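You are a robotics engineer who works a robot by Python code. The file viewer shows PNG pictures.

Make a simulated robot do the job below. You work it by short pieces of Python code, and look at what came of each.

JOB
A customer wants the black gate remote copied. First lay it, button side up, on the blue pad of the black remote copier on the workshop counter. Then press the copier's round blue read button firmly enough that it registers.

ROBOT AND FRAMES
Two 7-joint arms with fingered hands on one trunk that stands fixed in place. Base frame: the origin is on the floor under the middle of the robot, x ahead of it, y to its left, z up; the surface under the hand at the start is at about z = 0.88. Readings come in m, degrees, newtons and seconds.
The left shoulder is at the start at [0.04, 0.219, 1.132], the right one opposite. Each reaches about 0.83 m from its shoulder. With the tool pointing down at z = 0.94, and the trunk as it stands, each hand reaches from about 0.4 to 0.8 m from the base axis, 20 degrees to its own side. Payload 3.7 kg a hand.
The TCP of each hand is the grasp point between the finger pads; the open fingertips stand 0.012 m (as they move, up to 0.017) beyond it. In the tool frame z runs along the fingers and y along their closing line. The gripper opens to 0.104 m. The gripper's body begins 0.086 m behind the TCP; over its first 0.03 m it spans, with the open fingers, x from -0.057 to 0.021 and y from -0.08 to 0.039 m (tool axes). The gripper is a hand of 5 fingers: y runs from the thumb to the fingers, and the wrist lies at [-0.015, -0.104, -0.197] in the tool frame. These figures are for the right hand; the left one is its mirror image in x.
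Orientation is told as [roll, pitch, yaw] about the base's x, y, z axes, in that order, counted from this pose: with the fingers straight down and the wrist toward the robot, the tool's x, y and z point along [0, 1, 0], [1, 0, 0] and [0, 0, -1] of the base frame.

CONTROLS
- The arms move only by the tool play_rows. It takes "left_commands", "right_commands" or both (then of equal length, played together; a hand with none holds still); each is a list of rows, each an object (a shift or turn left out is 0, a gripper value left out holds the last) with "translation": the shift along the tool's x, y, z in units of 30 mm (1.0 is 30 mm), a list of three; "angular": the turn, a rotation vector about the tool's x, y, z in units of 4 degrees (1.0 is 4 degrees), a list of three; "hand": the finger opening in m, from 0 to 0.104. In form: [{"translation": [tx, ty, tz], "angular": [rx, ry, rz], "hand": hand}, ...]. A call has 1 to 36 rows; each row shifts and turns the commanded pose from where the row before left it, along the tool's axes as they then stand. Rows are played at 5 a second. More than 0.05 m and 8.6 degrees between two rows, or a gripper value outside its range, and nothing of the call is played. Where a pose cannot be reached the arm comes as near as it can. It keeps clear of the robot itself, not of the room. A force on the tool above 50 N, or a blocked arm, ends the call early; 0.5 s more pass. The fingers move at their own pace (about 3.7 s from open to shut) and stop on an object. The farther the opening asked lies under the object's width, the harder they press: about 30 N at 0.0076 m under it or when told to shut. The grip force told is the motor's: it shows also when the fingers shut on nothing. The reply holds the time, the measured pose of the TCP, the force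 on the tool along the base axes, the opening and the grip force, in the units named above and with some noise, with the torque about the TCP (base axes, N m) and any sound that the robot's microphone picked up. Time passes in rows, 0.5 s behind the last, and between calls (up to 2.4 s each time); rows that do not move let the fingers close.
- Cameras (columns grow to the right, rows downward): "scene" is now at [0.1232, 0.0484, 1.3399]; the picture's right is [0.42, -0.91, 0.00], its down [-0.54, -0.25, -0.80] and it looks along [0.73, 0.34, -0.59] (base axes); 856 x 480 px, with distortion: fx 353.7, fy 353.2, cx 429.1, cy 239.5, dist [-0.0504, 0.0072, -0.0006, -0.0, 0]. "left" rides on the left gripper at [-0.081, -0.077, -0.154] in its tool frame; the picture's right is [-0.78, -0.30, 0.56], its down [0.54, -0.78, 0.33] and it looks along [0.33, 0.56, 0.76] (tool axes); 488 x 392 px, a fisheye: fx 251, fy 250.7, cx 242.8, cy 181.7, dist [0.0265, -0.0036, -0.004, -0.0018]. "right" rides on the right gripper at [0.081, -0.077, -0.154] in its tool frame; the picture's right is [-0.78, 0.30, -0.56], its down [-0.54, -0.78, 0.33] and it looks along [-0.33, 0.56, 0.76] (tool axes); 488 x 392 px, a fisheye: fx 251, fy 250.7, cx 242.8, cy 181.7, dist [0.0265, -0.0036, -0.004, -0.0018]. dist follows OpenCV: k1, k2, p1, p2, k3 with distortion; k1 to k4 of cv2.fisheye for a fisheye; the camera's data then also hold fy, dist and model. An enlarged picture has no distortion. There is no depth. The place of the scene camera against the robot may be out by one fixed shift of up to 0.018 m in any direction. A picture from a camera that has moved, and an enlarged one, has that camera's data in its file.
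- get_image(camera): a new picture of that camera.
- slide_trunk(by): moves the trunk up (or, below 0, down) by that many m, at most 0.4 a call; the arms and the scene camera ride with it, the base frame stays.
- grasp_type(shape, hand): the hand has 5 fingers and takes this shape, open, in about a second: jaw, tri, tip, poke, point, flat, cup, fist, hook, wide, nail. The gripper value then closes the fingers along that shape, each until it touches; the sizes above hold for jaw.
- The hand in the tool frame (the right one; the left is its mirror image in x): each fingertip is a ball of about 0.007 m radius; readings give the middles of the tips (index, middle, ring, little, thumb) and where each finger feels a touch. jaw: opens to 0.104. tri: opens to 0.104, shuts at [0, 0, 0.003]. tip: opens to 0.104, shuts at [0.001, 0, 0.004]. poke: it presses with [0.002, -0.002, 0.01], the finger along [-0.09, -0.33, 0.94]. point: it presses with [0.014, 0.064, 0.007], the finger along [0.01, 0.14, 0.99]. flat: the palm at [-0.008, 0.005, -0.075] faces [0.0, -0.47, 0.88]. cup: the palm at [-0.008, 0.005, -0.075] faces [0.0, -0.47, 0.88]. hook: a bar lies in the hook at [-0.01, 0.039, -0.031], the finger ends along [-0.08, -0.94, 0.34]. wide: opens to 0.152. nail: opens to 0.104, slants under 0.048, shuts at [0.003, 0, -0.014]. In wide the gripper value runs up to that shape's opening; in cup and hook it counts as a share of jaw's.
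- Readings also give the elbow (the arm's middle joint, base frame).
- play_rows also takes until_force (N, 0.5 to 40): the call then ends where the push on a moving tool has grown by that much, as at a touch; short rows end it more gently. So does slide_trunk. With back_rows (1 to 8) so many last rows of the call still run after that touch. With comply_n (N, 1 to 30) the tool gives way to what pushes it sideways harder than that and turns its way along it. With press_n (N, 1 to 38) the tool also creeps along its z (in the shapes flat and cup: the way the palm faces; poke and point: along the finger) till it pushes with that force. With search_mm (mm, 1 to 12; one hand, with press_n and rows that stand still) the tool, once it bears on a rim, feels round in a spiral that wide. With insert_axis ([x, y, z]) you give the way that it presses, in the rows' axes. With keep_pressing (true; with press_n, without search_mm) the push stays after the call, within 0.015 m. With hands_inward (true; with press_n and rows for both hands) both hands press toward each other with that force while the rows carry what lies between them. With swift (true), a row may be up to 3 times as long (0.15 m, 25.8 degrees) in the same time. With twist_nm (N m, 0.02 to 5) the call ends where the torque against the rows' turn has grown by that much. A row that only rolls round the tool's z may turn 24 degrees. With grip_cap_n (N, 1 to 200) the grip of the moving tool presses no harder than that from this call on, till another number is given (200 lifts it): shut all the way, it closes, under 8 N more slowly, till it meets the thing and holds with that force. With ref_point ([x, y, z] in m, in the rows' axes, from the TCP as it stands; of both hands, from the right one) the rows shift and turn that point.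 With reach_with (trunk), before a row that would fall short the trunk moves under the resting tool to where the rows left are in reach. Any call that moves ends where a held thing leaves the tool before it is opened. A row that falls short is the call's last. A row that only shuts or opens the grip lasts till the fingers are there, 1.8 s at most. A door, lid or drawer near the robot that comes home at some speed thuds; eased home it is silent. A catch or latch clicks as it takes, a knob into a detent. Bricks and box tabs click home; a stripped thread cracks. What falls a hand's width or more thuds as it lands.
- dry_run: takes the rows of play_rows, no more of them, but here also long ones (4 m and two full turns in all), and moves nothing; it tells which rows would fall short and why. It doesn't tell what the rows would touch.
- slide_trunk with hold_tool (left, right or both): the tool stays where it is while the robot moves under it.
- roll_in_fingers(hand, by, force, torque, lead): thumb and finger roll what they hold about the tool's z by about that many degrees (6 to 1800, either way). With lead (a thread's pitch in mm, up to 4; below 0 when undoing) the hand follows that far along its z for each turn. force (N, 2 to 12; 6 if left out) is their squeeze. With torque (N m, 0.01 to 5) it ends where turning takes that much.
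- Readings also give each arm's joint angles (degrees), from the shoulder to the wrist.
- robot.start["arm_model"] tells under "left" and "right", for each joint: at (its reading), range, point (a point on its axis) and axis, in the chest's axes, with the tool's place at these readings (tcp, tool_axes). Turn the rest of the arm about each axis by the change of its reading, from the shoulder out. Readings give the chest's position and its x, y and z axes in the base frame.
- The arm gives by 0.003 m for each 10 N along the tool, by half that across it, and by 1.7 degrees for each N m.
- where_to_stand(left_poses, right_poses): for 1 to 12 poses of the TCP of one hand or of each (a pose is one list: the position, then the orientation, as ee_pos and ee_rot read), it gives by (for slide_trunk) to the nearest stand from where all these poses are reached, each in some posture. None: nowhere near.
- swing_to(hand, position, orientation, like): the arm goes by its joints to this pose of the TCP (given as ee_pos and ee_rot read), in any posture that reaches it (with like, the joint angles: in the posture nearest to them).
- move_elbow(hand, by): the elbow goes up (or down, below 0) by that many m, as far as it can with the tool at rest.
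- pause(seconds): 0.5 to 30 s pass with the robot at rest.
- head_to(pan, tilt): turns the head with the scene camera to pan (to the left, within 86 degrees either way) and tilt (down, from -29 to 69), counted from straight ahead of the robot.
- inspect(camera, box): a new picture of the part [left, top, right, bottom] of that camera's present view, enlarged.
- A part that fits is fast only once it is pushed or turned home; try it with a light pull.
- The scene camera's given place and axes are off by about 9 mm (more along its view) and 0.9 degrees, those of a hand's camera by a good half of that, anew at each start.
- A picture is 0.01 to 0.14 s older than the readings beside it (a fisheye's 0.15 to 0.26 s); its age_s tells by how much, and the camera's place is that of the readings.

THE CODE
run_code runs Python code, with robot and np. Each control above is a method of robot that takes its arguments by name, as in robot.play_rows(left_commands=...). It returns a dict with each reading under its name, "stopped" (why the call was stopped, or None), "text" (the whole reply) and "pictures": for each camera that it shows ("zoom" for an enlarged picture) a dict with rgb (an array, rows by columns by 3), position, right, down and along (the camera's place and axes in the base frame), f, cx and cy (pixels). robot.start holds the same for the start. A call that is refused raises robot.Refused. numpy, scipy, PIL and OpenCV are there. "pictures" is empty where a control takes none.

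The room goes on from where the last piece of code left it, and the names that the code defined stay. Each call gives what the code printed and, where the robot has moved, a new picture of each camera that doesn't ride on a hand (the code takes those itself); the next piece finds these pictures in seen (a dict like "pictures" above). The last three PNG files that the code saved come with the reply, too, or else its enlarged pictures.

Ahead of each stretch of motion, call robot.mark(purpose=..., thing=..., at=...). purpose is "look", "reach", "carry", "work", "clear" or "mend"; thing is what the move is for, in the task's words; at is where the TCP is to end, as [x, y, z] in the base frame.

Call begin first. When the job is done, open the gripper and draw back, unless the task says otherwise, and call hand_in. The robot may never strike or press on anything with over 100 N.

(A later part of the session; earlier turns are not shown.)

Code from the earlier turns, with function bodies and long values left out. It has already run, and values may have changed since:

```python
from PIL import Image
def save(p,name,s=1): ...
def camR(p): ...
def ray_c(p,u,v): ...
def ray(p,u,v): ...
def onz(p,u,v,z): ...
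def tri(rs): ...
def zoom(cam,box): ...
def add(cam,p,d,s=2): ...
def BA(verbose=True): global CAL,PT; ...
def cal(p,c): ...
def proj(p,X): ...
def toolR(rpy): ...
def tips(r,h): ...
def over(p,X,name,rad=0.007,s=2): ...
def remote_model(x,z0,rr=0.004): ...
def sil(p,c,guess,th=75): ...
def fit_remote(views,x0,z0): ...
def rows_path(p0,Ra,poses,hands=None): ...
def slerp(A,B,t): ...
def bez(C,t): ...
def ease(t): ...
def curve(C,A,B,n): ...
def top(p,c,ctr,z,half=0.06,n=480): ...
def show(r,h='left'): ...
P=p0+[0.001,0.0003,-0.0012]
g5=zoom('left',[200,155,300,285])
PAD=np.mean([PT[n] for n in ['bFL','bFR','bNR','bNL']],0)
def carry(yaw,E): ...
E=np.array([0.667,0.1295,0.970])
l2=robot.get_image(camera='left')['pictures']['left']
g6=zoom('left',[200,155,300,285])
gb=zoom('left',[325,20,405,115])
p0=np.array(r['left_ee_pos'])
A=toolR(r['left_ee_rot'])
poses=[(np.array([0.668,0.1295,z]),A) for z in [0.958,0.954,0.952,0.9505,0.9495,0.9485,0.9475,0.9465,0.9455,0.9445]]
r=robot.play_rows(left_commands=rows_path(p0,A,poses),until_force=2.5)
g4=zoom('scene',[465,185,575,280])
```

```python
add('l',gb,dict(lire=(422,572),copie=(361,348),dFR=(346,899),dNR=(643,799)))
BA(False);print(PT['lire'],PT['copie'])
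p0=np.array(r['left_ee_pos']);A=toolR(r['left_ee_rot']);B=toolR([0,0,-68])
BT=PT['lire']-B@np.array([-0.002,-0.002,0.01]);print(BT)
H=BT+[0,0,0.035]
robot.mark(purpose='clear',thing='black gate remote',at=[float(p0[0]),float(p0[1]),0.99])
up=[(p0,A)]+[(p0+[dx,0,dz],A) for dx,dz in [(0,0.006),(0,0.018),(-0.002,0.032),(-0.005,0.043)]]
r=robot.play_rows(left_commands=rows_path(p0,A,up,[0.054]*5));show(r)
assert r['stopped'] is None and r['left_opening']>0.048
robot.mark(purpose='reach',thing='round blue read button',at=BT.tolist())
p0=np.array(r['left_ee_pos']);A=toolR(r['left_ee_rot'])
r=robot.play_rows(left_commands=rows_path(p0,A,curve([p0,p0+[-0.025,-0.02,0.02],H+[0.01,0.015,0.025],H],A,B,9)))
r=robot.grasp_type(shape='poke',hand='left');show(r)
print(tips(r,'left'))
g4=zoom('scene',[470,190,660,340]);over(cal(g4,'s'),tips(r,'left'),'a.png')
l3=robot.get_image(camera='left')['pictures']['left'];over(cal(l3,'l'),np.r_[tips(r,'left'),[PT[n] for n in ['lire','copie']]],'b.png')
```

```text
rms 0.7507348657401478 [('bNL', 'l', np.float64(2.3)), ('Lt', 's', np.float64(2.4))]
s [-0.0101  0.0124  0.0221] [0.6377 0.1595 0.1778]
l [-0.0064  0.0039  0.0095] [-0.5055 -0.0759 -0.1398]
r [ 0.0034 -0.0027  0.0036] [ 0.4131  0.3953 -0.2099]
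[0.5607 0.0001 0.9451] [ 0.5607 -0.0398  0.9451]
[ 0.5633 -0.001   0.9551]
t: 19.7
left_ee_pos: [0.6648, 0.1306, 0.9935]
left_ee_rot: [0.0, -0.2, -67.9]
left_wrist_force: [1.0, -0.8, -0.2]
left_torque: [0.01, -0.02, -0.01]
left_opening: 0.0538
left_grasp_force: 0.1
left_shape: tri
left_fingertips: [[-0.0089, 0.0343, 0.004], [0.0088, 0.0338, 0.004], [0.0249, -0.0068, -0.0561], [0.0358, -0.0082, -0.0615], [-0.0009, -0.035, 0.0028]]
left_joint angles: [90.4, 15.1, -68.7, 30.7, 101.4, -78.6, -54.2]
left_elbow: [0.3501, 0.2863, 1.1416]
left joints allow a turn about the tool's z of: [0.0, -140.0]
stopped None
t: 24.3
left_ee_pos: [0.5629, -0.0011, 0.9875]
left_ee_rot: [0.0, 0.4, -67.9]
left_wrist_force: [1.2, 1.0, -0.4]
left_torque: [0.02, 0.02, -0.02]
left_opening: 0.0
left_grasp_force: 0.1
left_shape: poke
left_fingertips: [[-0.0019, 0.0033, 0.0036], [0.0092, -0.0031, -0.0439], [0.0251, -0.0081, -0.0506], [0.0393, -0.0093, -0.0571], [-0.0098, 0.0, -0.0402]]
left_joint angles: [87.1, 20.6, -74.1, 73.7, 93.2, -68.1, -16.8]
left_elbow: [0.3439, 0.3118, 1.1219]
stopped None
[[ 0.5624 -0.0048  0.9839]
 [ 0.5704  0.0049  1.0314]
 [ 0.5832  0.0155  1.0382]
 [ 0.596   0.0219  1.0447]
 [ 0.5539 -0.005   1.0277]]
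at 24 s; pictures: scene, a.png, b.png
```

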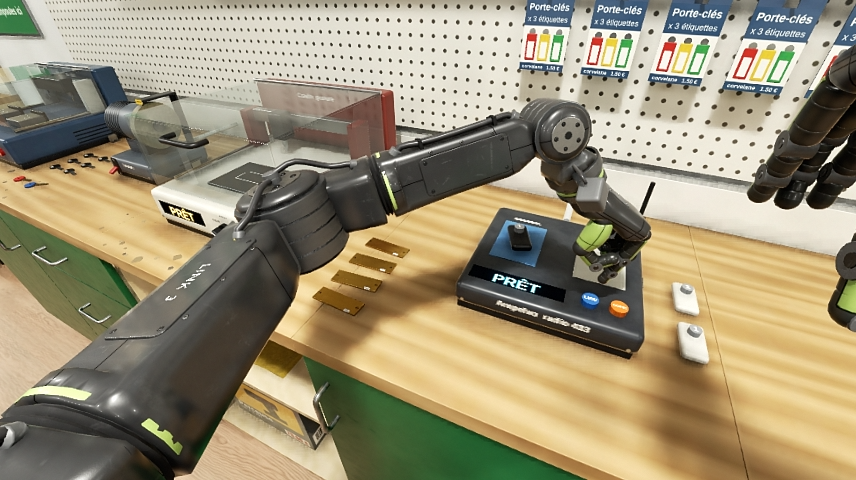

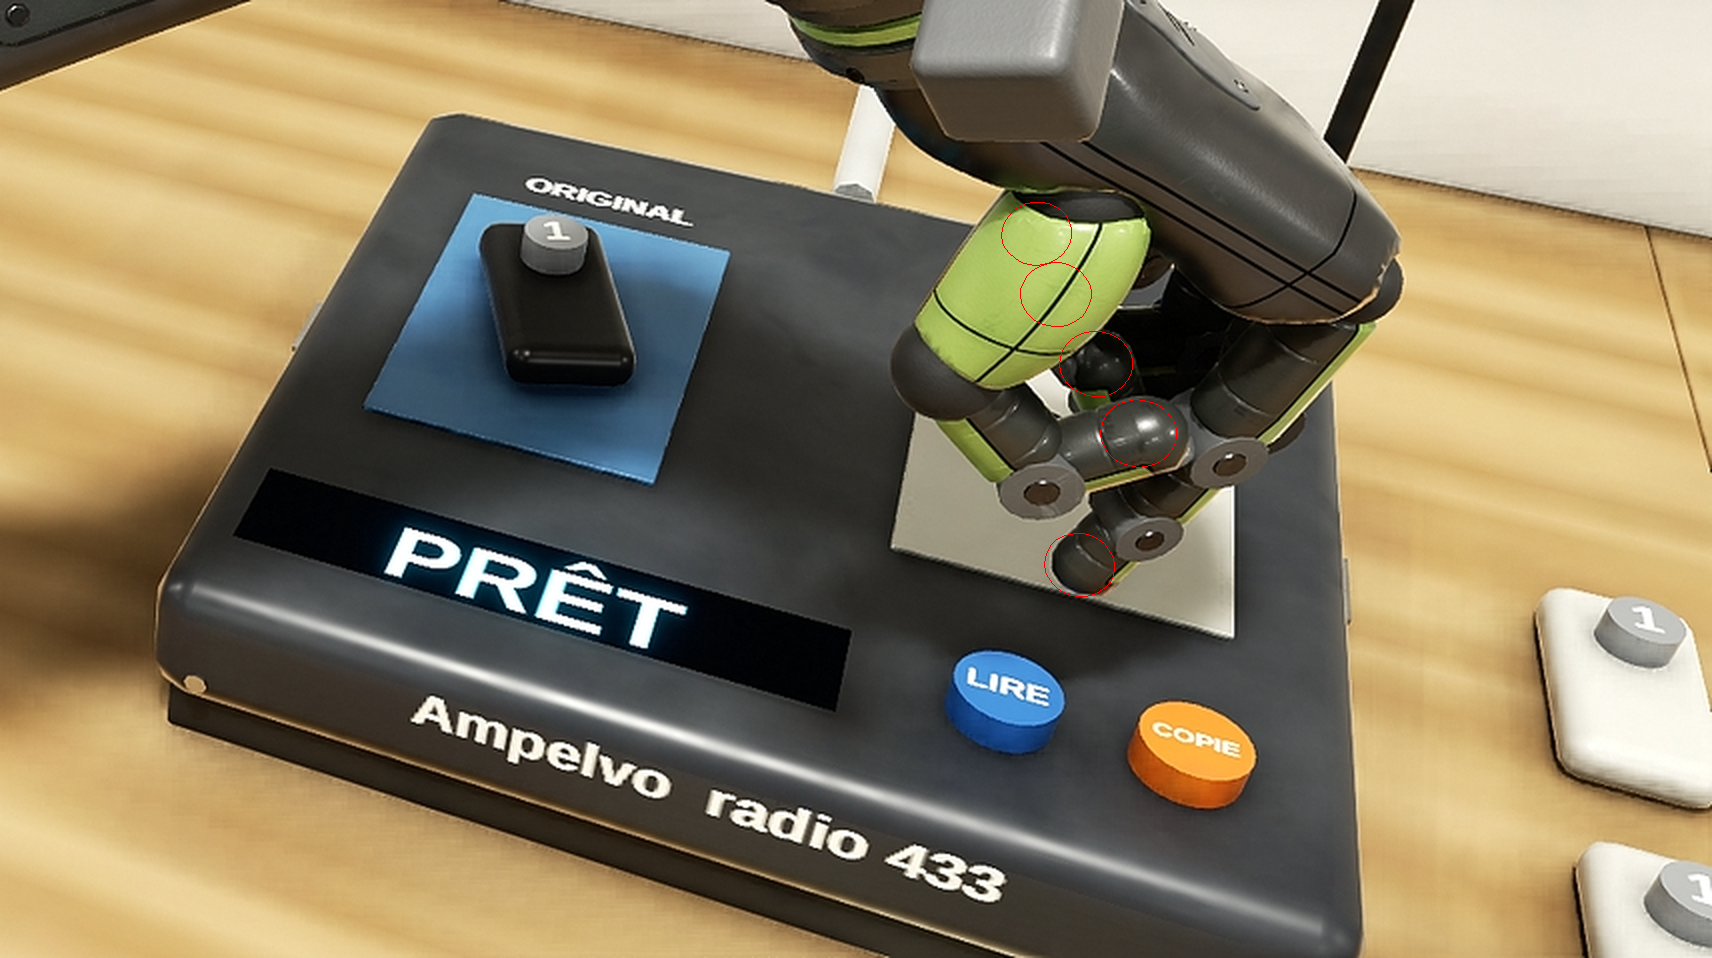

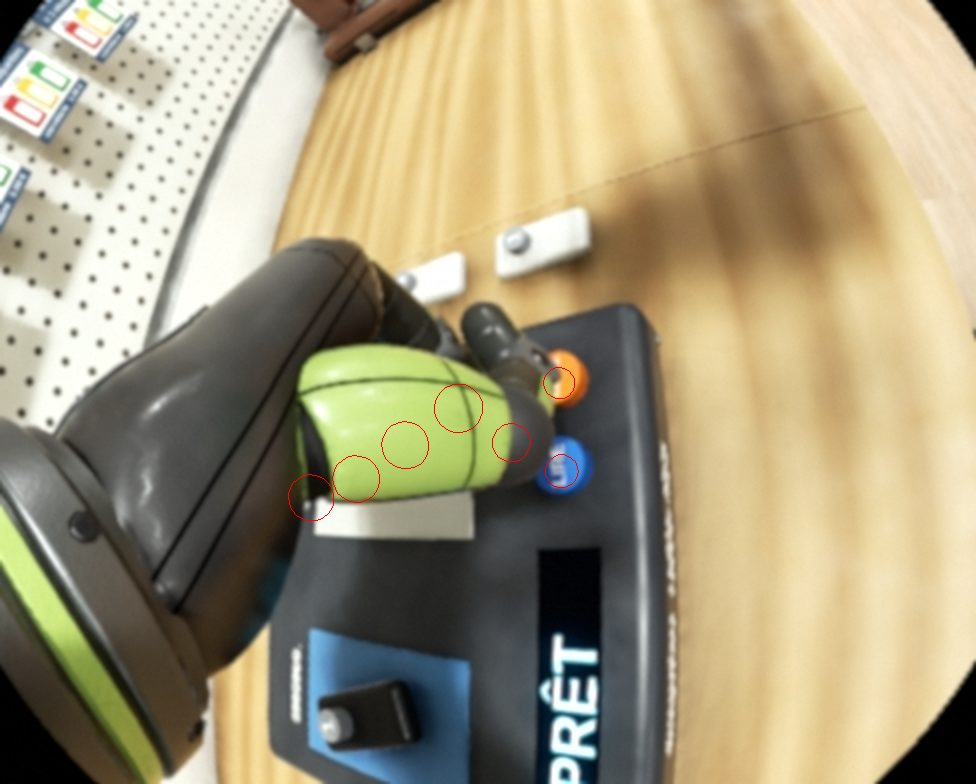

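```python
p0=np.array(r['left_ee_pos']);A=toolR(r['left_ee_rot'])
d=PT['lire']-tips(r,'left')[0];X=p0[:2]+d[:2]
robot.mark(purpose='work',thing='round blue read button',at=[float(X[0]),float(X[1]),0.951])
poses=[(np.array([X[0],X[1],z]),A) for z in [0.970,0.959]+list(np.arange(0.957,0.9425,-0.0015))]
r=robot.play_rows(left_commands=rows_path(p0,A,poses),until_force=10);show(r)
print(tips(r,'left')[0])
g4=zoom('scene',[470,190,660,340]);save(g4,'a.png',2)
```

```text
t: 28.2
left_ee_pos: [0.5616, 0.0042, 0.9514]
left_ee_rot: [0.0, -0.3, -67.9]
left_wrist_force: [0.5, -0.8, 2.7]
left_torque: [-0.04, -0.03, 0.04]
left_opening: 0.0
left_grasp_force: 0.0
left_shape: poke
left_fingertips: [[-0.0018, -0.0001, 0.0027], [0.0094, -0.0042, -0.0467], [0.026, -0.0071, -0.0555], [0.0375, -0.0081, -0.0623], [-0.0061, -0.0036, -0.0412]]
left_touch: [[-0.0059, 0.0033, 0.0113], -, -, -, -]
left_joint angles: [83.5, 22.2, -75.7, 75.5, 91.8, -64.1, -17.8]
left_elbow: [0.3402, 0.3199, 1.1024]
left joints allow a turn about the tool's z of: [50.0, -160.0]
heard: click
stopped in row 12 (left hand): the force on the tool changed by as much as was asked; the commanded pose now lies on the row's line, as far along as the tool got
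stopped stopped in row 12 (left hand): the force on the tool changed by as much as was asked; the commanded pose now lies on the row's line, as far along as the tool got
[0.5599 0.0036 0.9487]
at 28 s; pictures: scene, a.png
```

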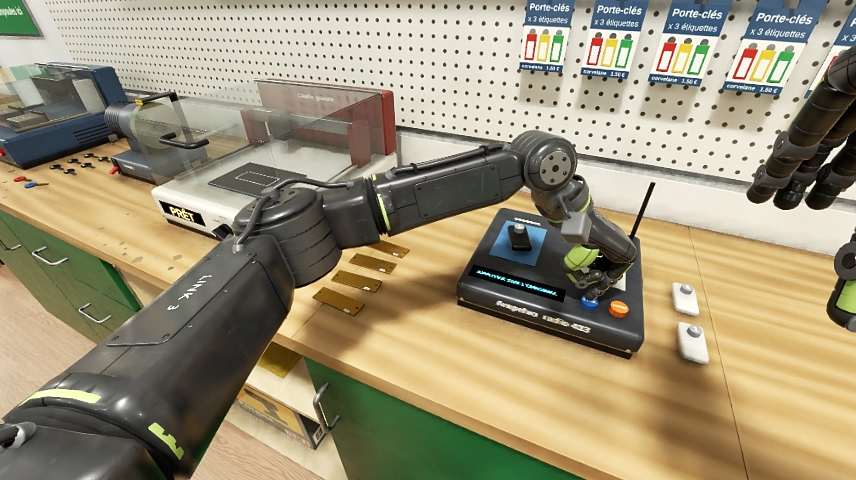

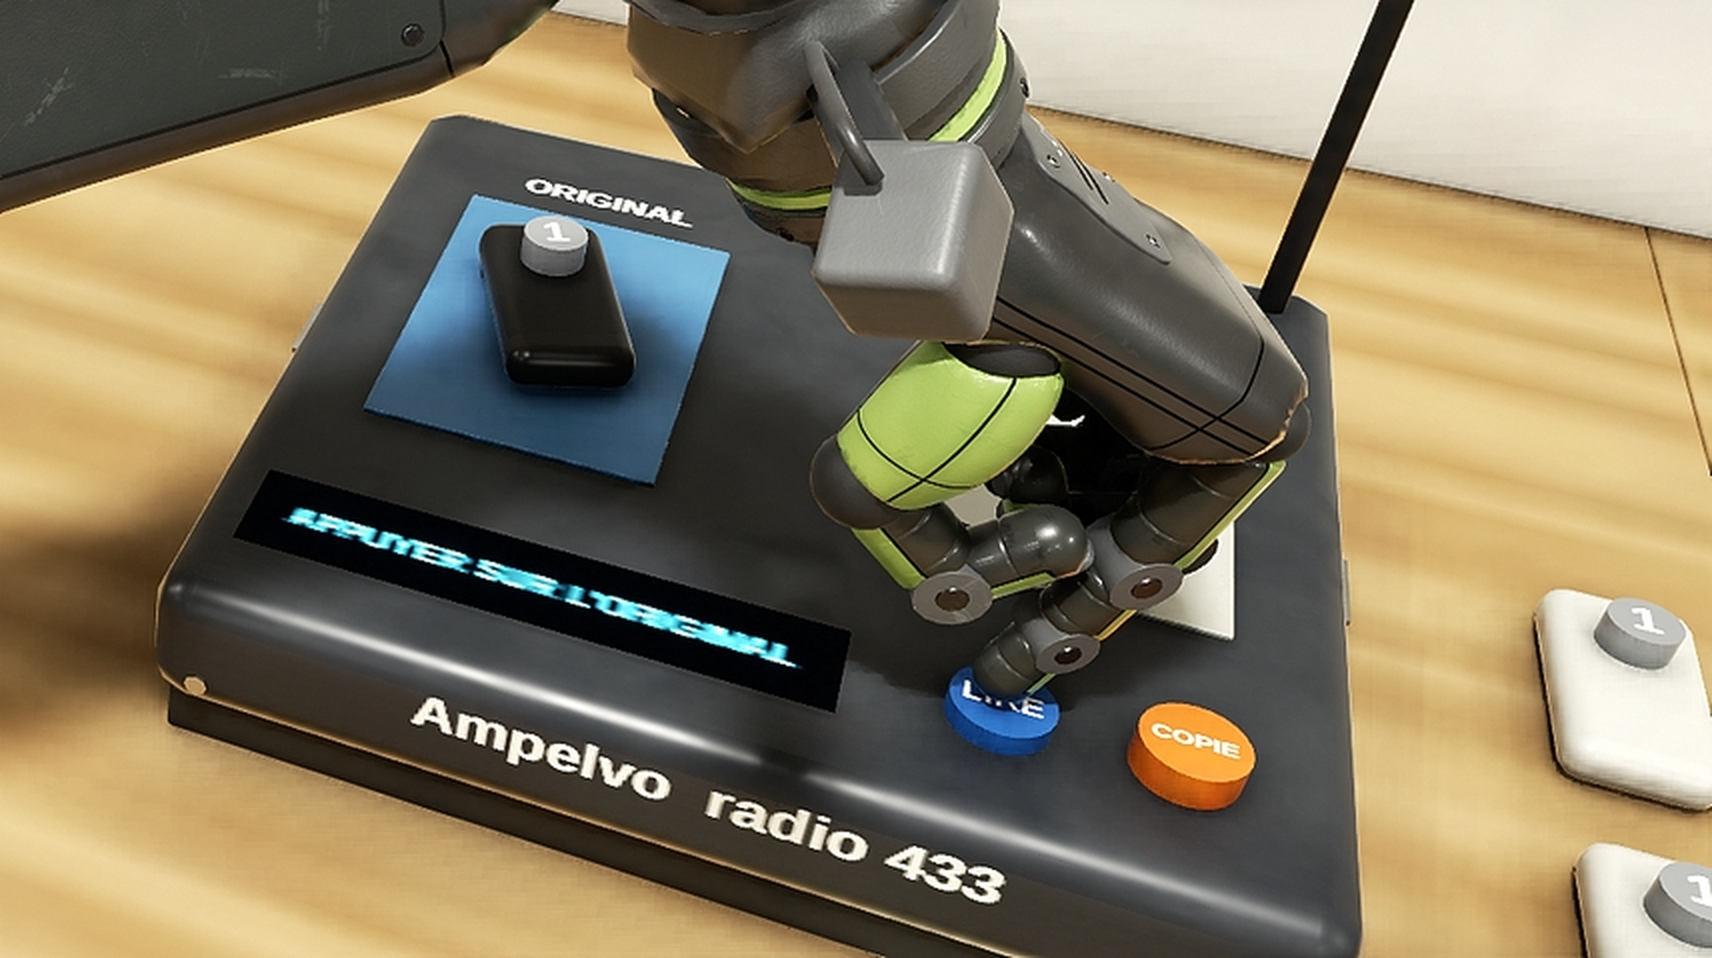

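```python
p0=np.array(r['left_ee_pos']);A=toolR(r['left_ee_rot']);E=np.array([0.51,0.17,1.15])
robot.mark(purpose='clear',thing='round blue read button',at=E.tolist())
rows=rows_path(p0,A,curve([p0,p0+[0,0,0.08],p0+[-0.005,0.04,0.16],E],A,toolR([0,0,-50]),12))
t=robot.dry_run(left_commands=rows)['text'];print(t)
assert t.startswith('every row')
r=robot.play_rows(left_commands=rows);show(r)
r=robot.grasp_type(shape='jaw',hand='left');show(r)
g4=zoom('scene',[450,190,660,350]);save(g4,'a.png',2)
g5=zoom('right',[85,50,200,165]);save(g5,'b.png',2)
Image.fromarray(np.hstack([top(g4,'s',PAD,0.9375,0.08),top(g5,'r',PAD,0.9375,0.08)])).save('c.png')
```

```text
every row is in reach
left fingertips at the last pose, as now bent (base frame): [[0.509, 0.166, 1.148], [0.515, 0.176, 1.198], [0.525, 0.189, 1.206], [0.534, 0.198, 1.213], [0.504, 0.166, 1.192]]
t: 31.8
left_ee_pos: [0.5093, 0.1675, 1.1519]
left_ee_rot: [0.2, 0.5, -50.0]
left_wrist_force: [0.5, -0.2, 0.5]
left_torque: [-0.03, -0.05, 0.06]
left_opening: 0.0
left_grasp_force: 0.1
left_shape: poke
left_fingertips: [[-0.0019, 0.0001, 0.0029], [0.0094, -0.0042, -0.0467], [0.026, -0.0071, -0.0555], [0.0375, -0.0081, -0.0623], [-0.0061, -0.0036, -0.0412]]
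left_joint angles: [103.0, 43.8, -67.3, 87.5, 100.3, -85.1, -1.8]
left_elbow: [0.2762, 0.4257, 1.1964]
left joints allow a turn about the tool's z of: [70.0, -160.0]
stopped None
t: 32.7
left_ee_pos: [0.5095, 0.1674, 1.1516]
left_ee_rot: [0.3, 0.4, -50.3]
left_wrist_force: [-0.3, -0.1, -0.4]
left_torque: [0.01, -0.01, -0.01]
left_opening: 0.0955
left_grasp_force: 0.1
left_shape: jaw
left_fingertips: [[-0.0059, 0.0572, 0.0033], [0.011, 0.0538, 0.0046], [0.0263, 0.0519, 0.0017], [0.0434, 0.0491, -0.0144], [-0.0017, -0.0571, 0.003]]
left_joint angles: [103.0, 43.8, -67.3, 87.4, 100.3, -85.1, -1.8]
left_elbow: [0.2762, 0.4257, 1.1964]
stopped None
at 34 s; pictures: scene, a.png, b.png, c.png
```

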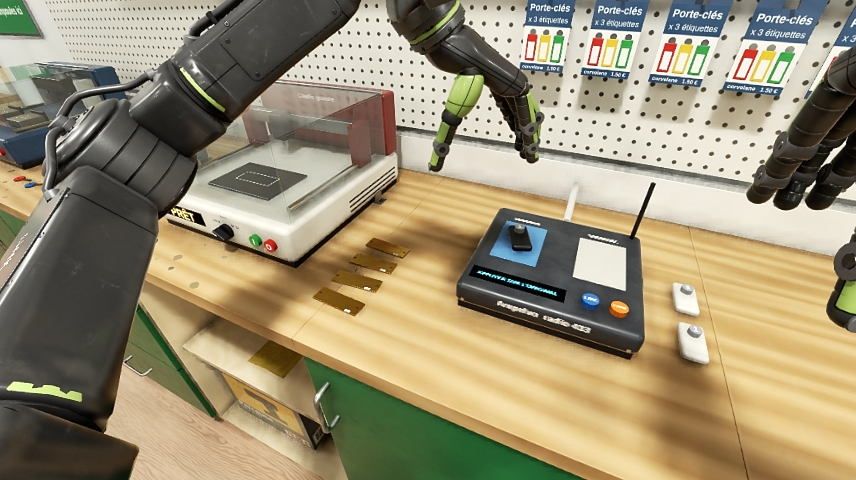

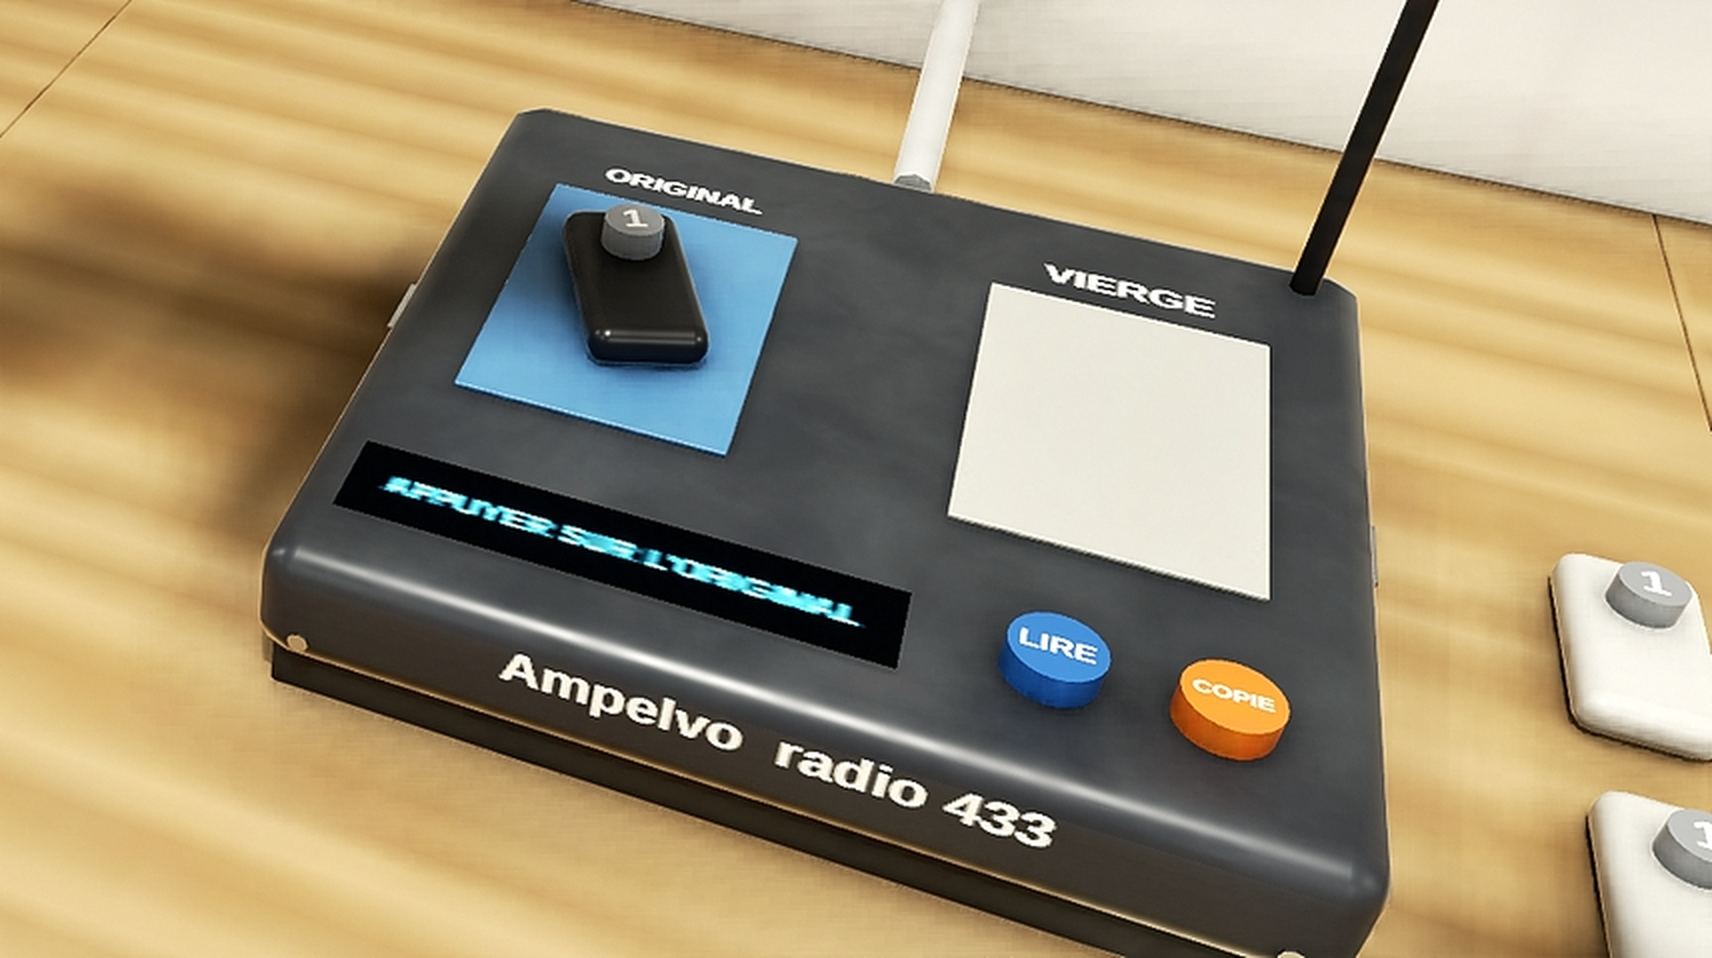

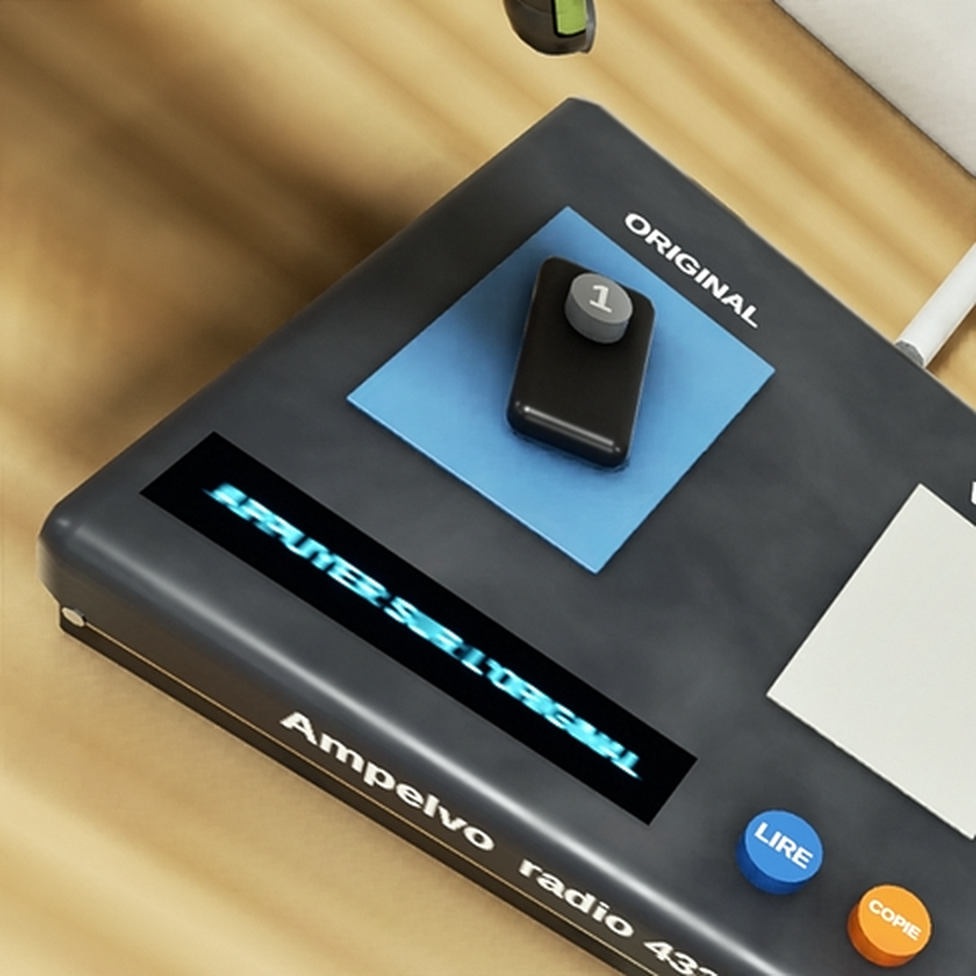

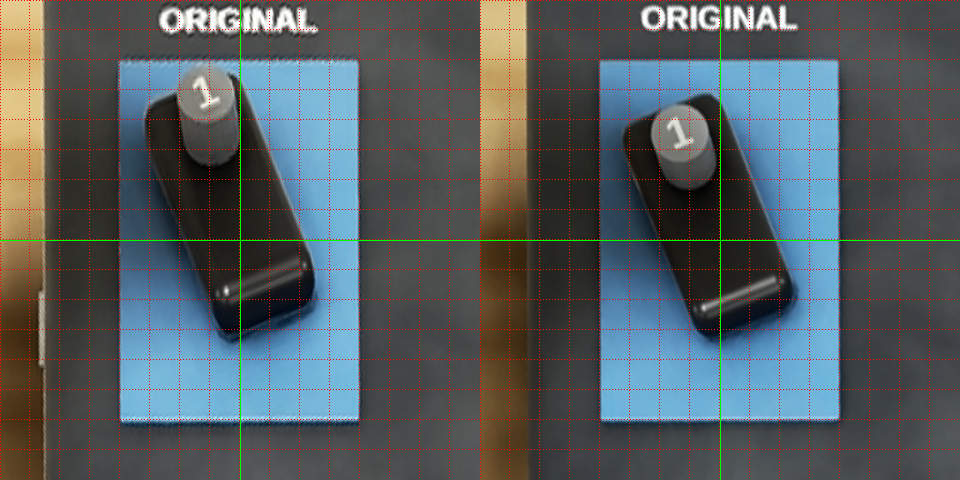

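Request:
hand_in()

```text
Handed in.
```

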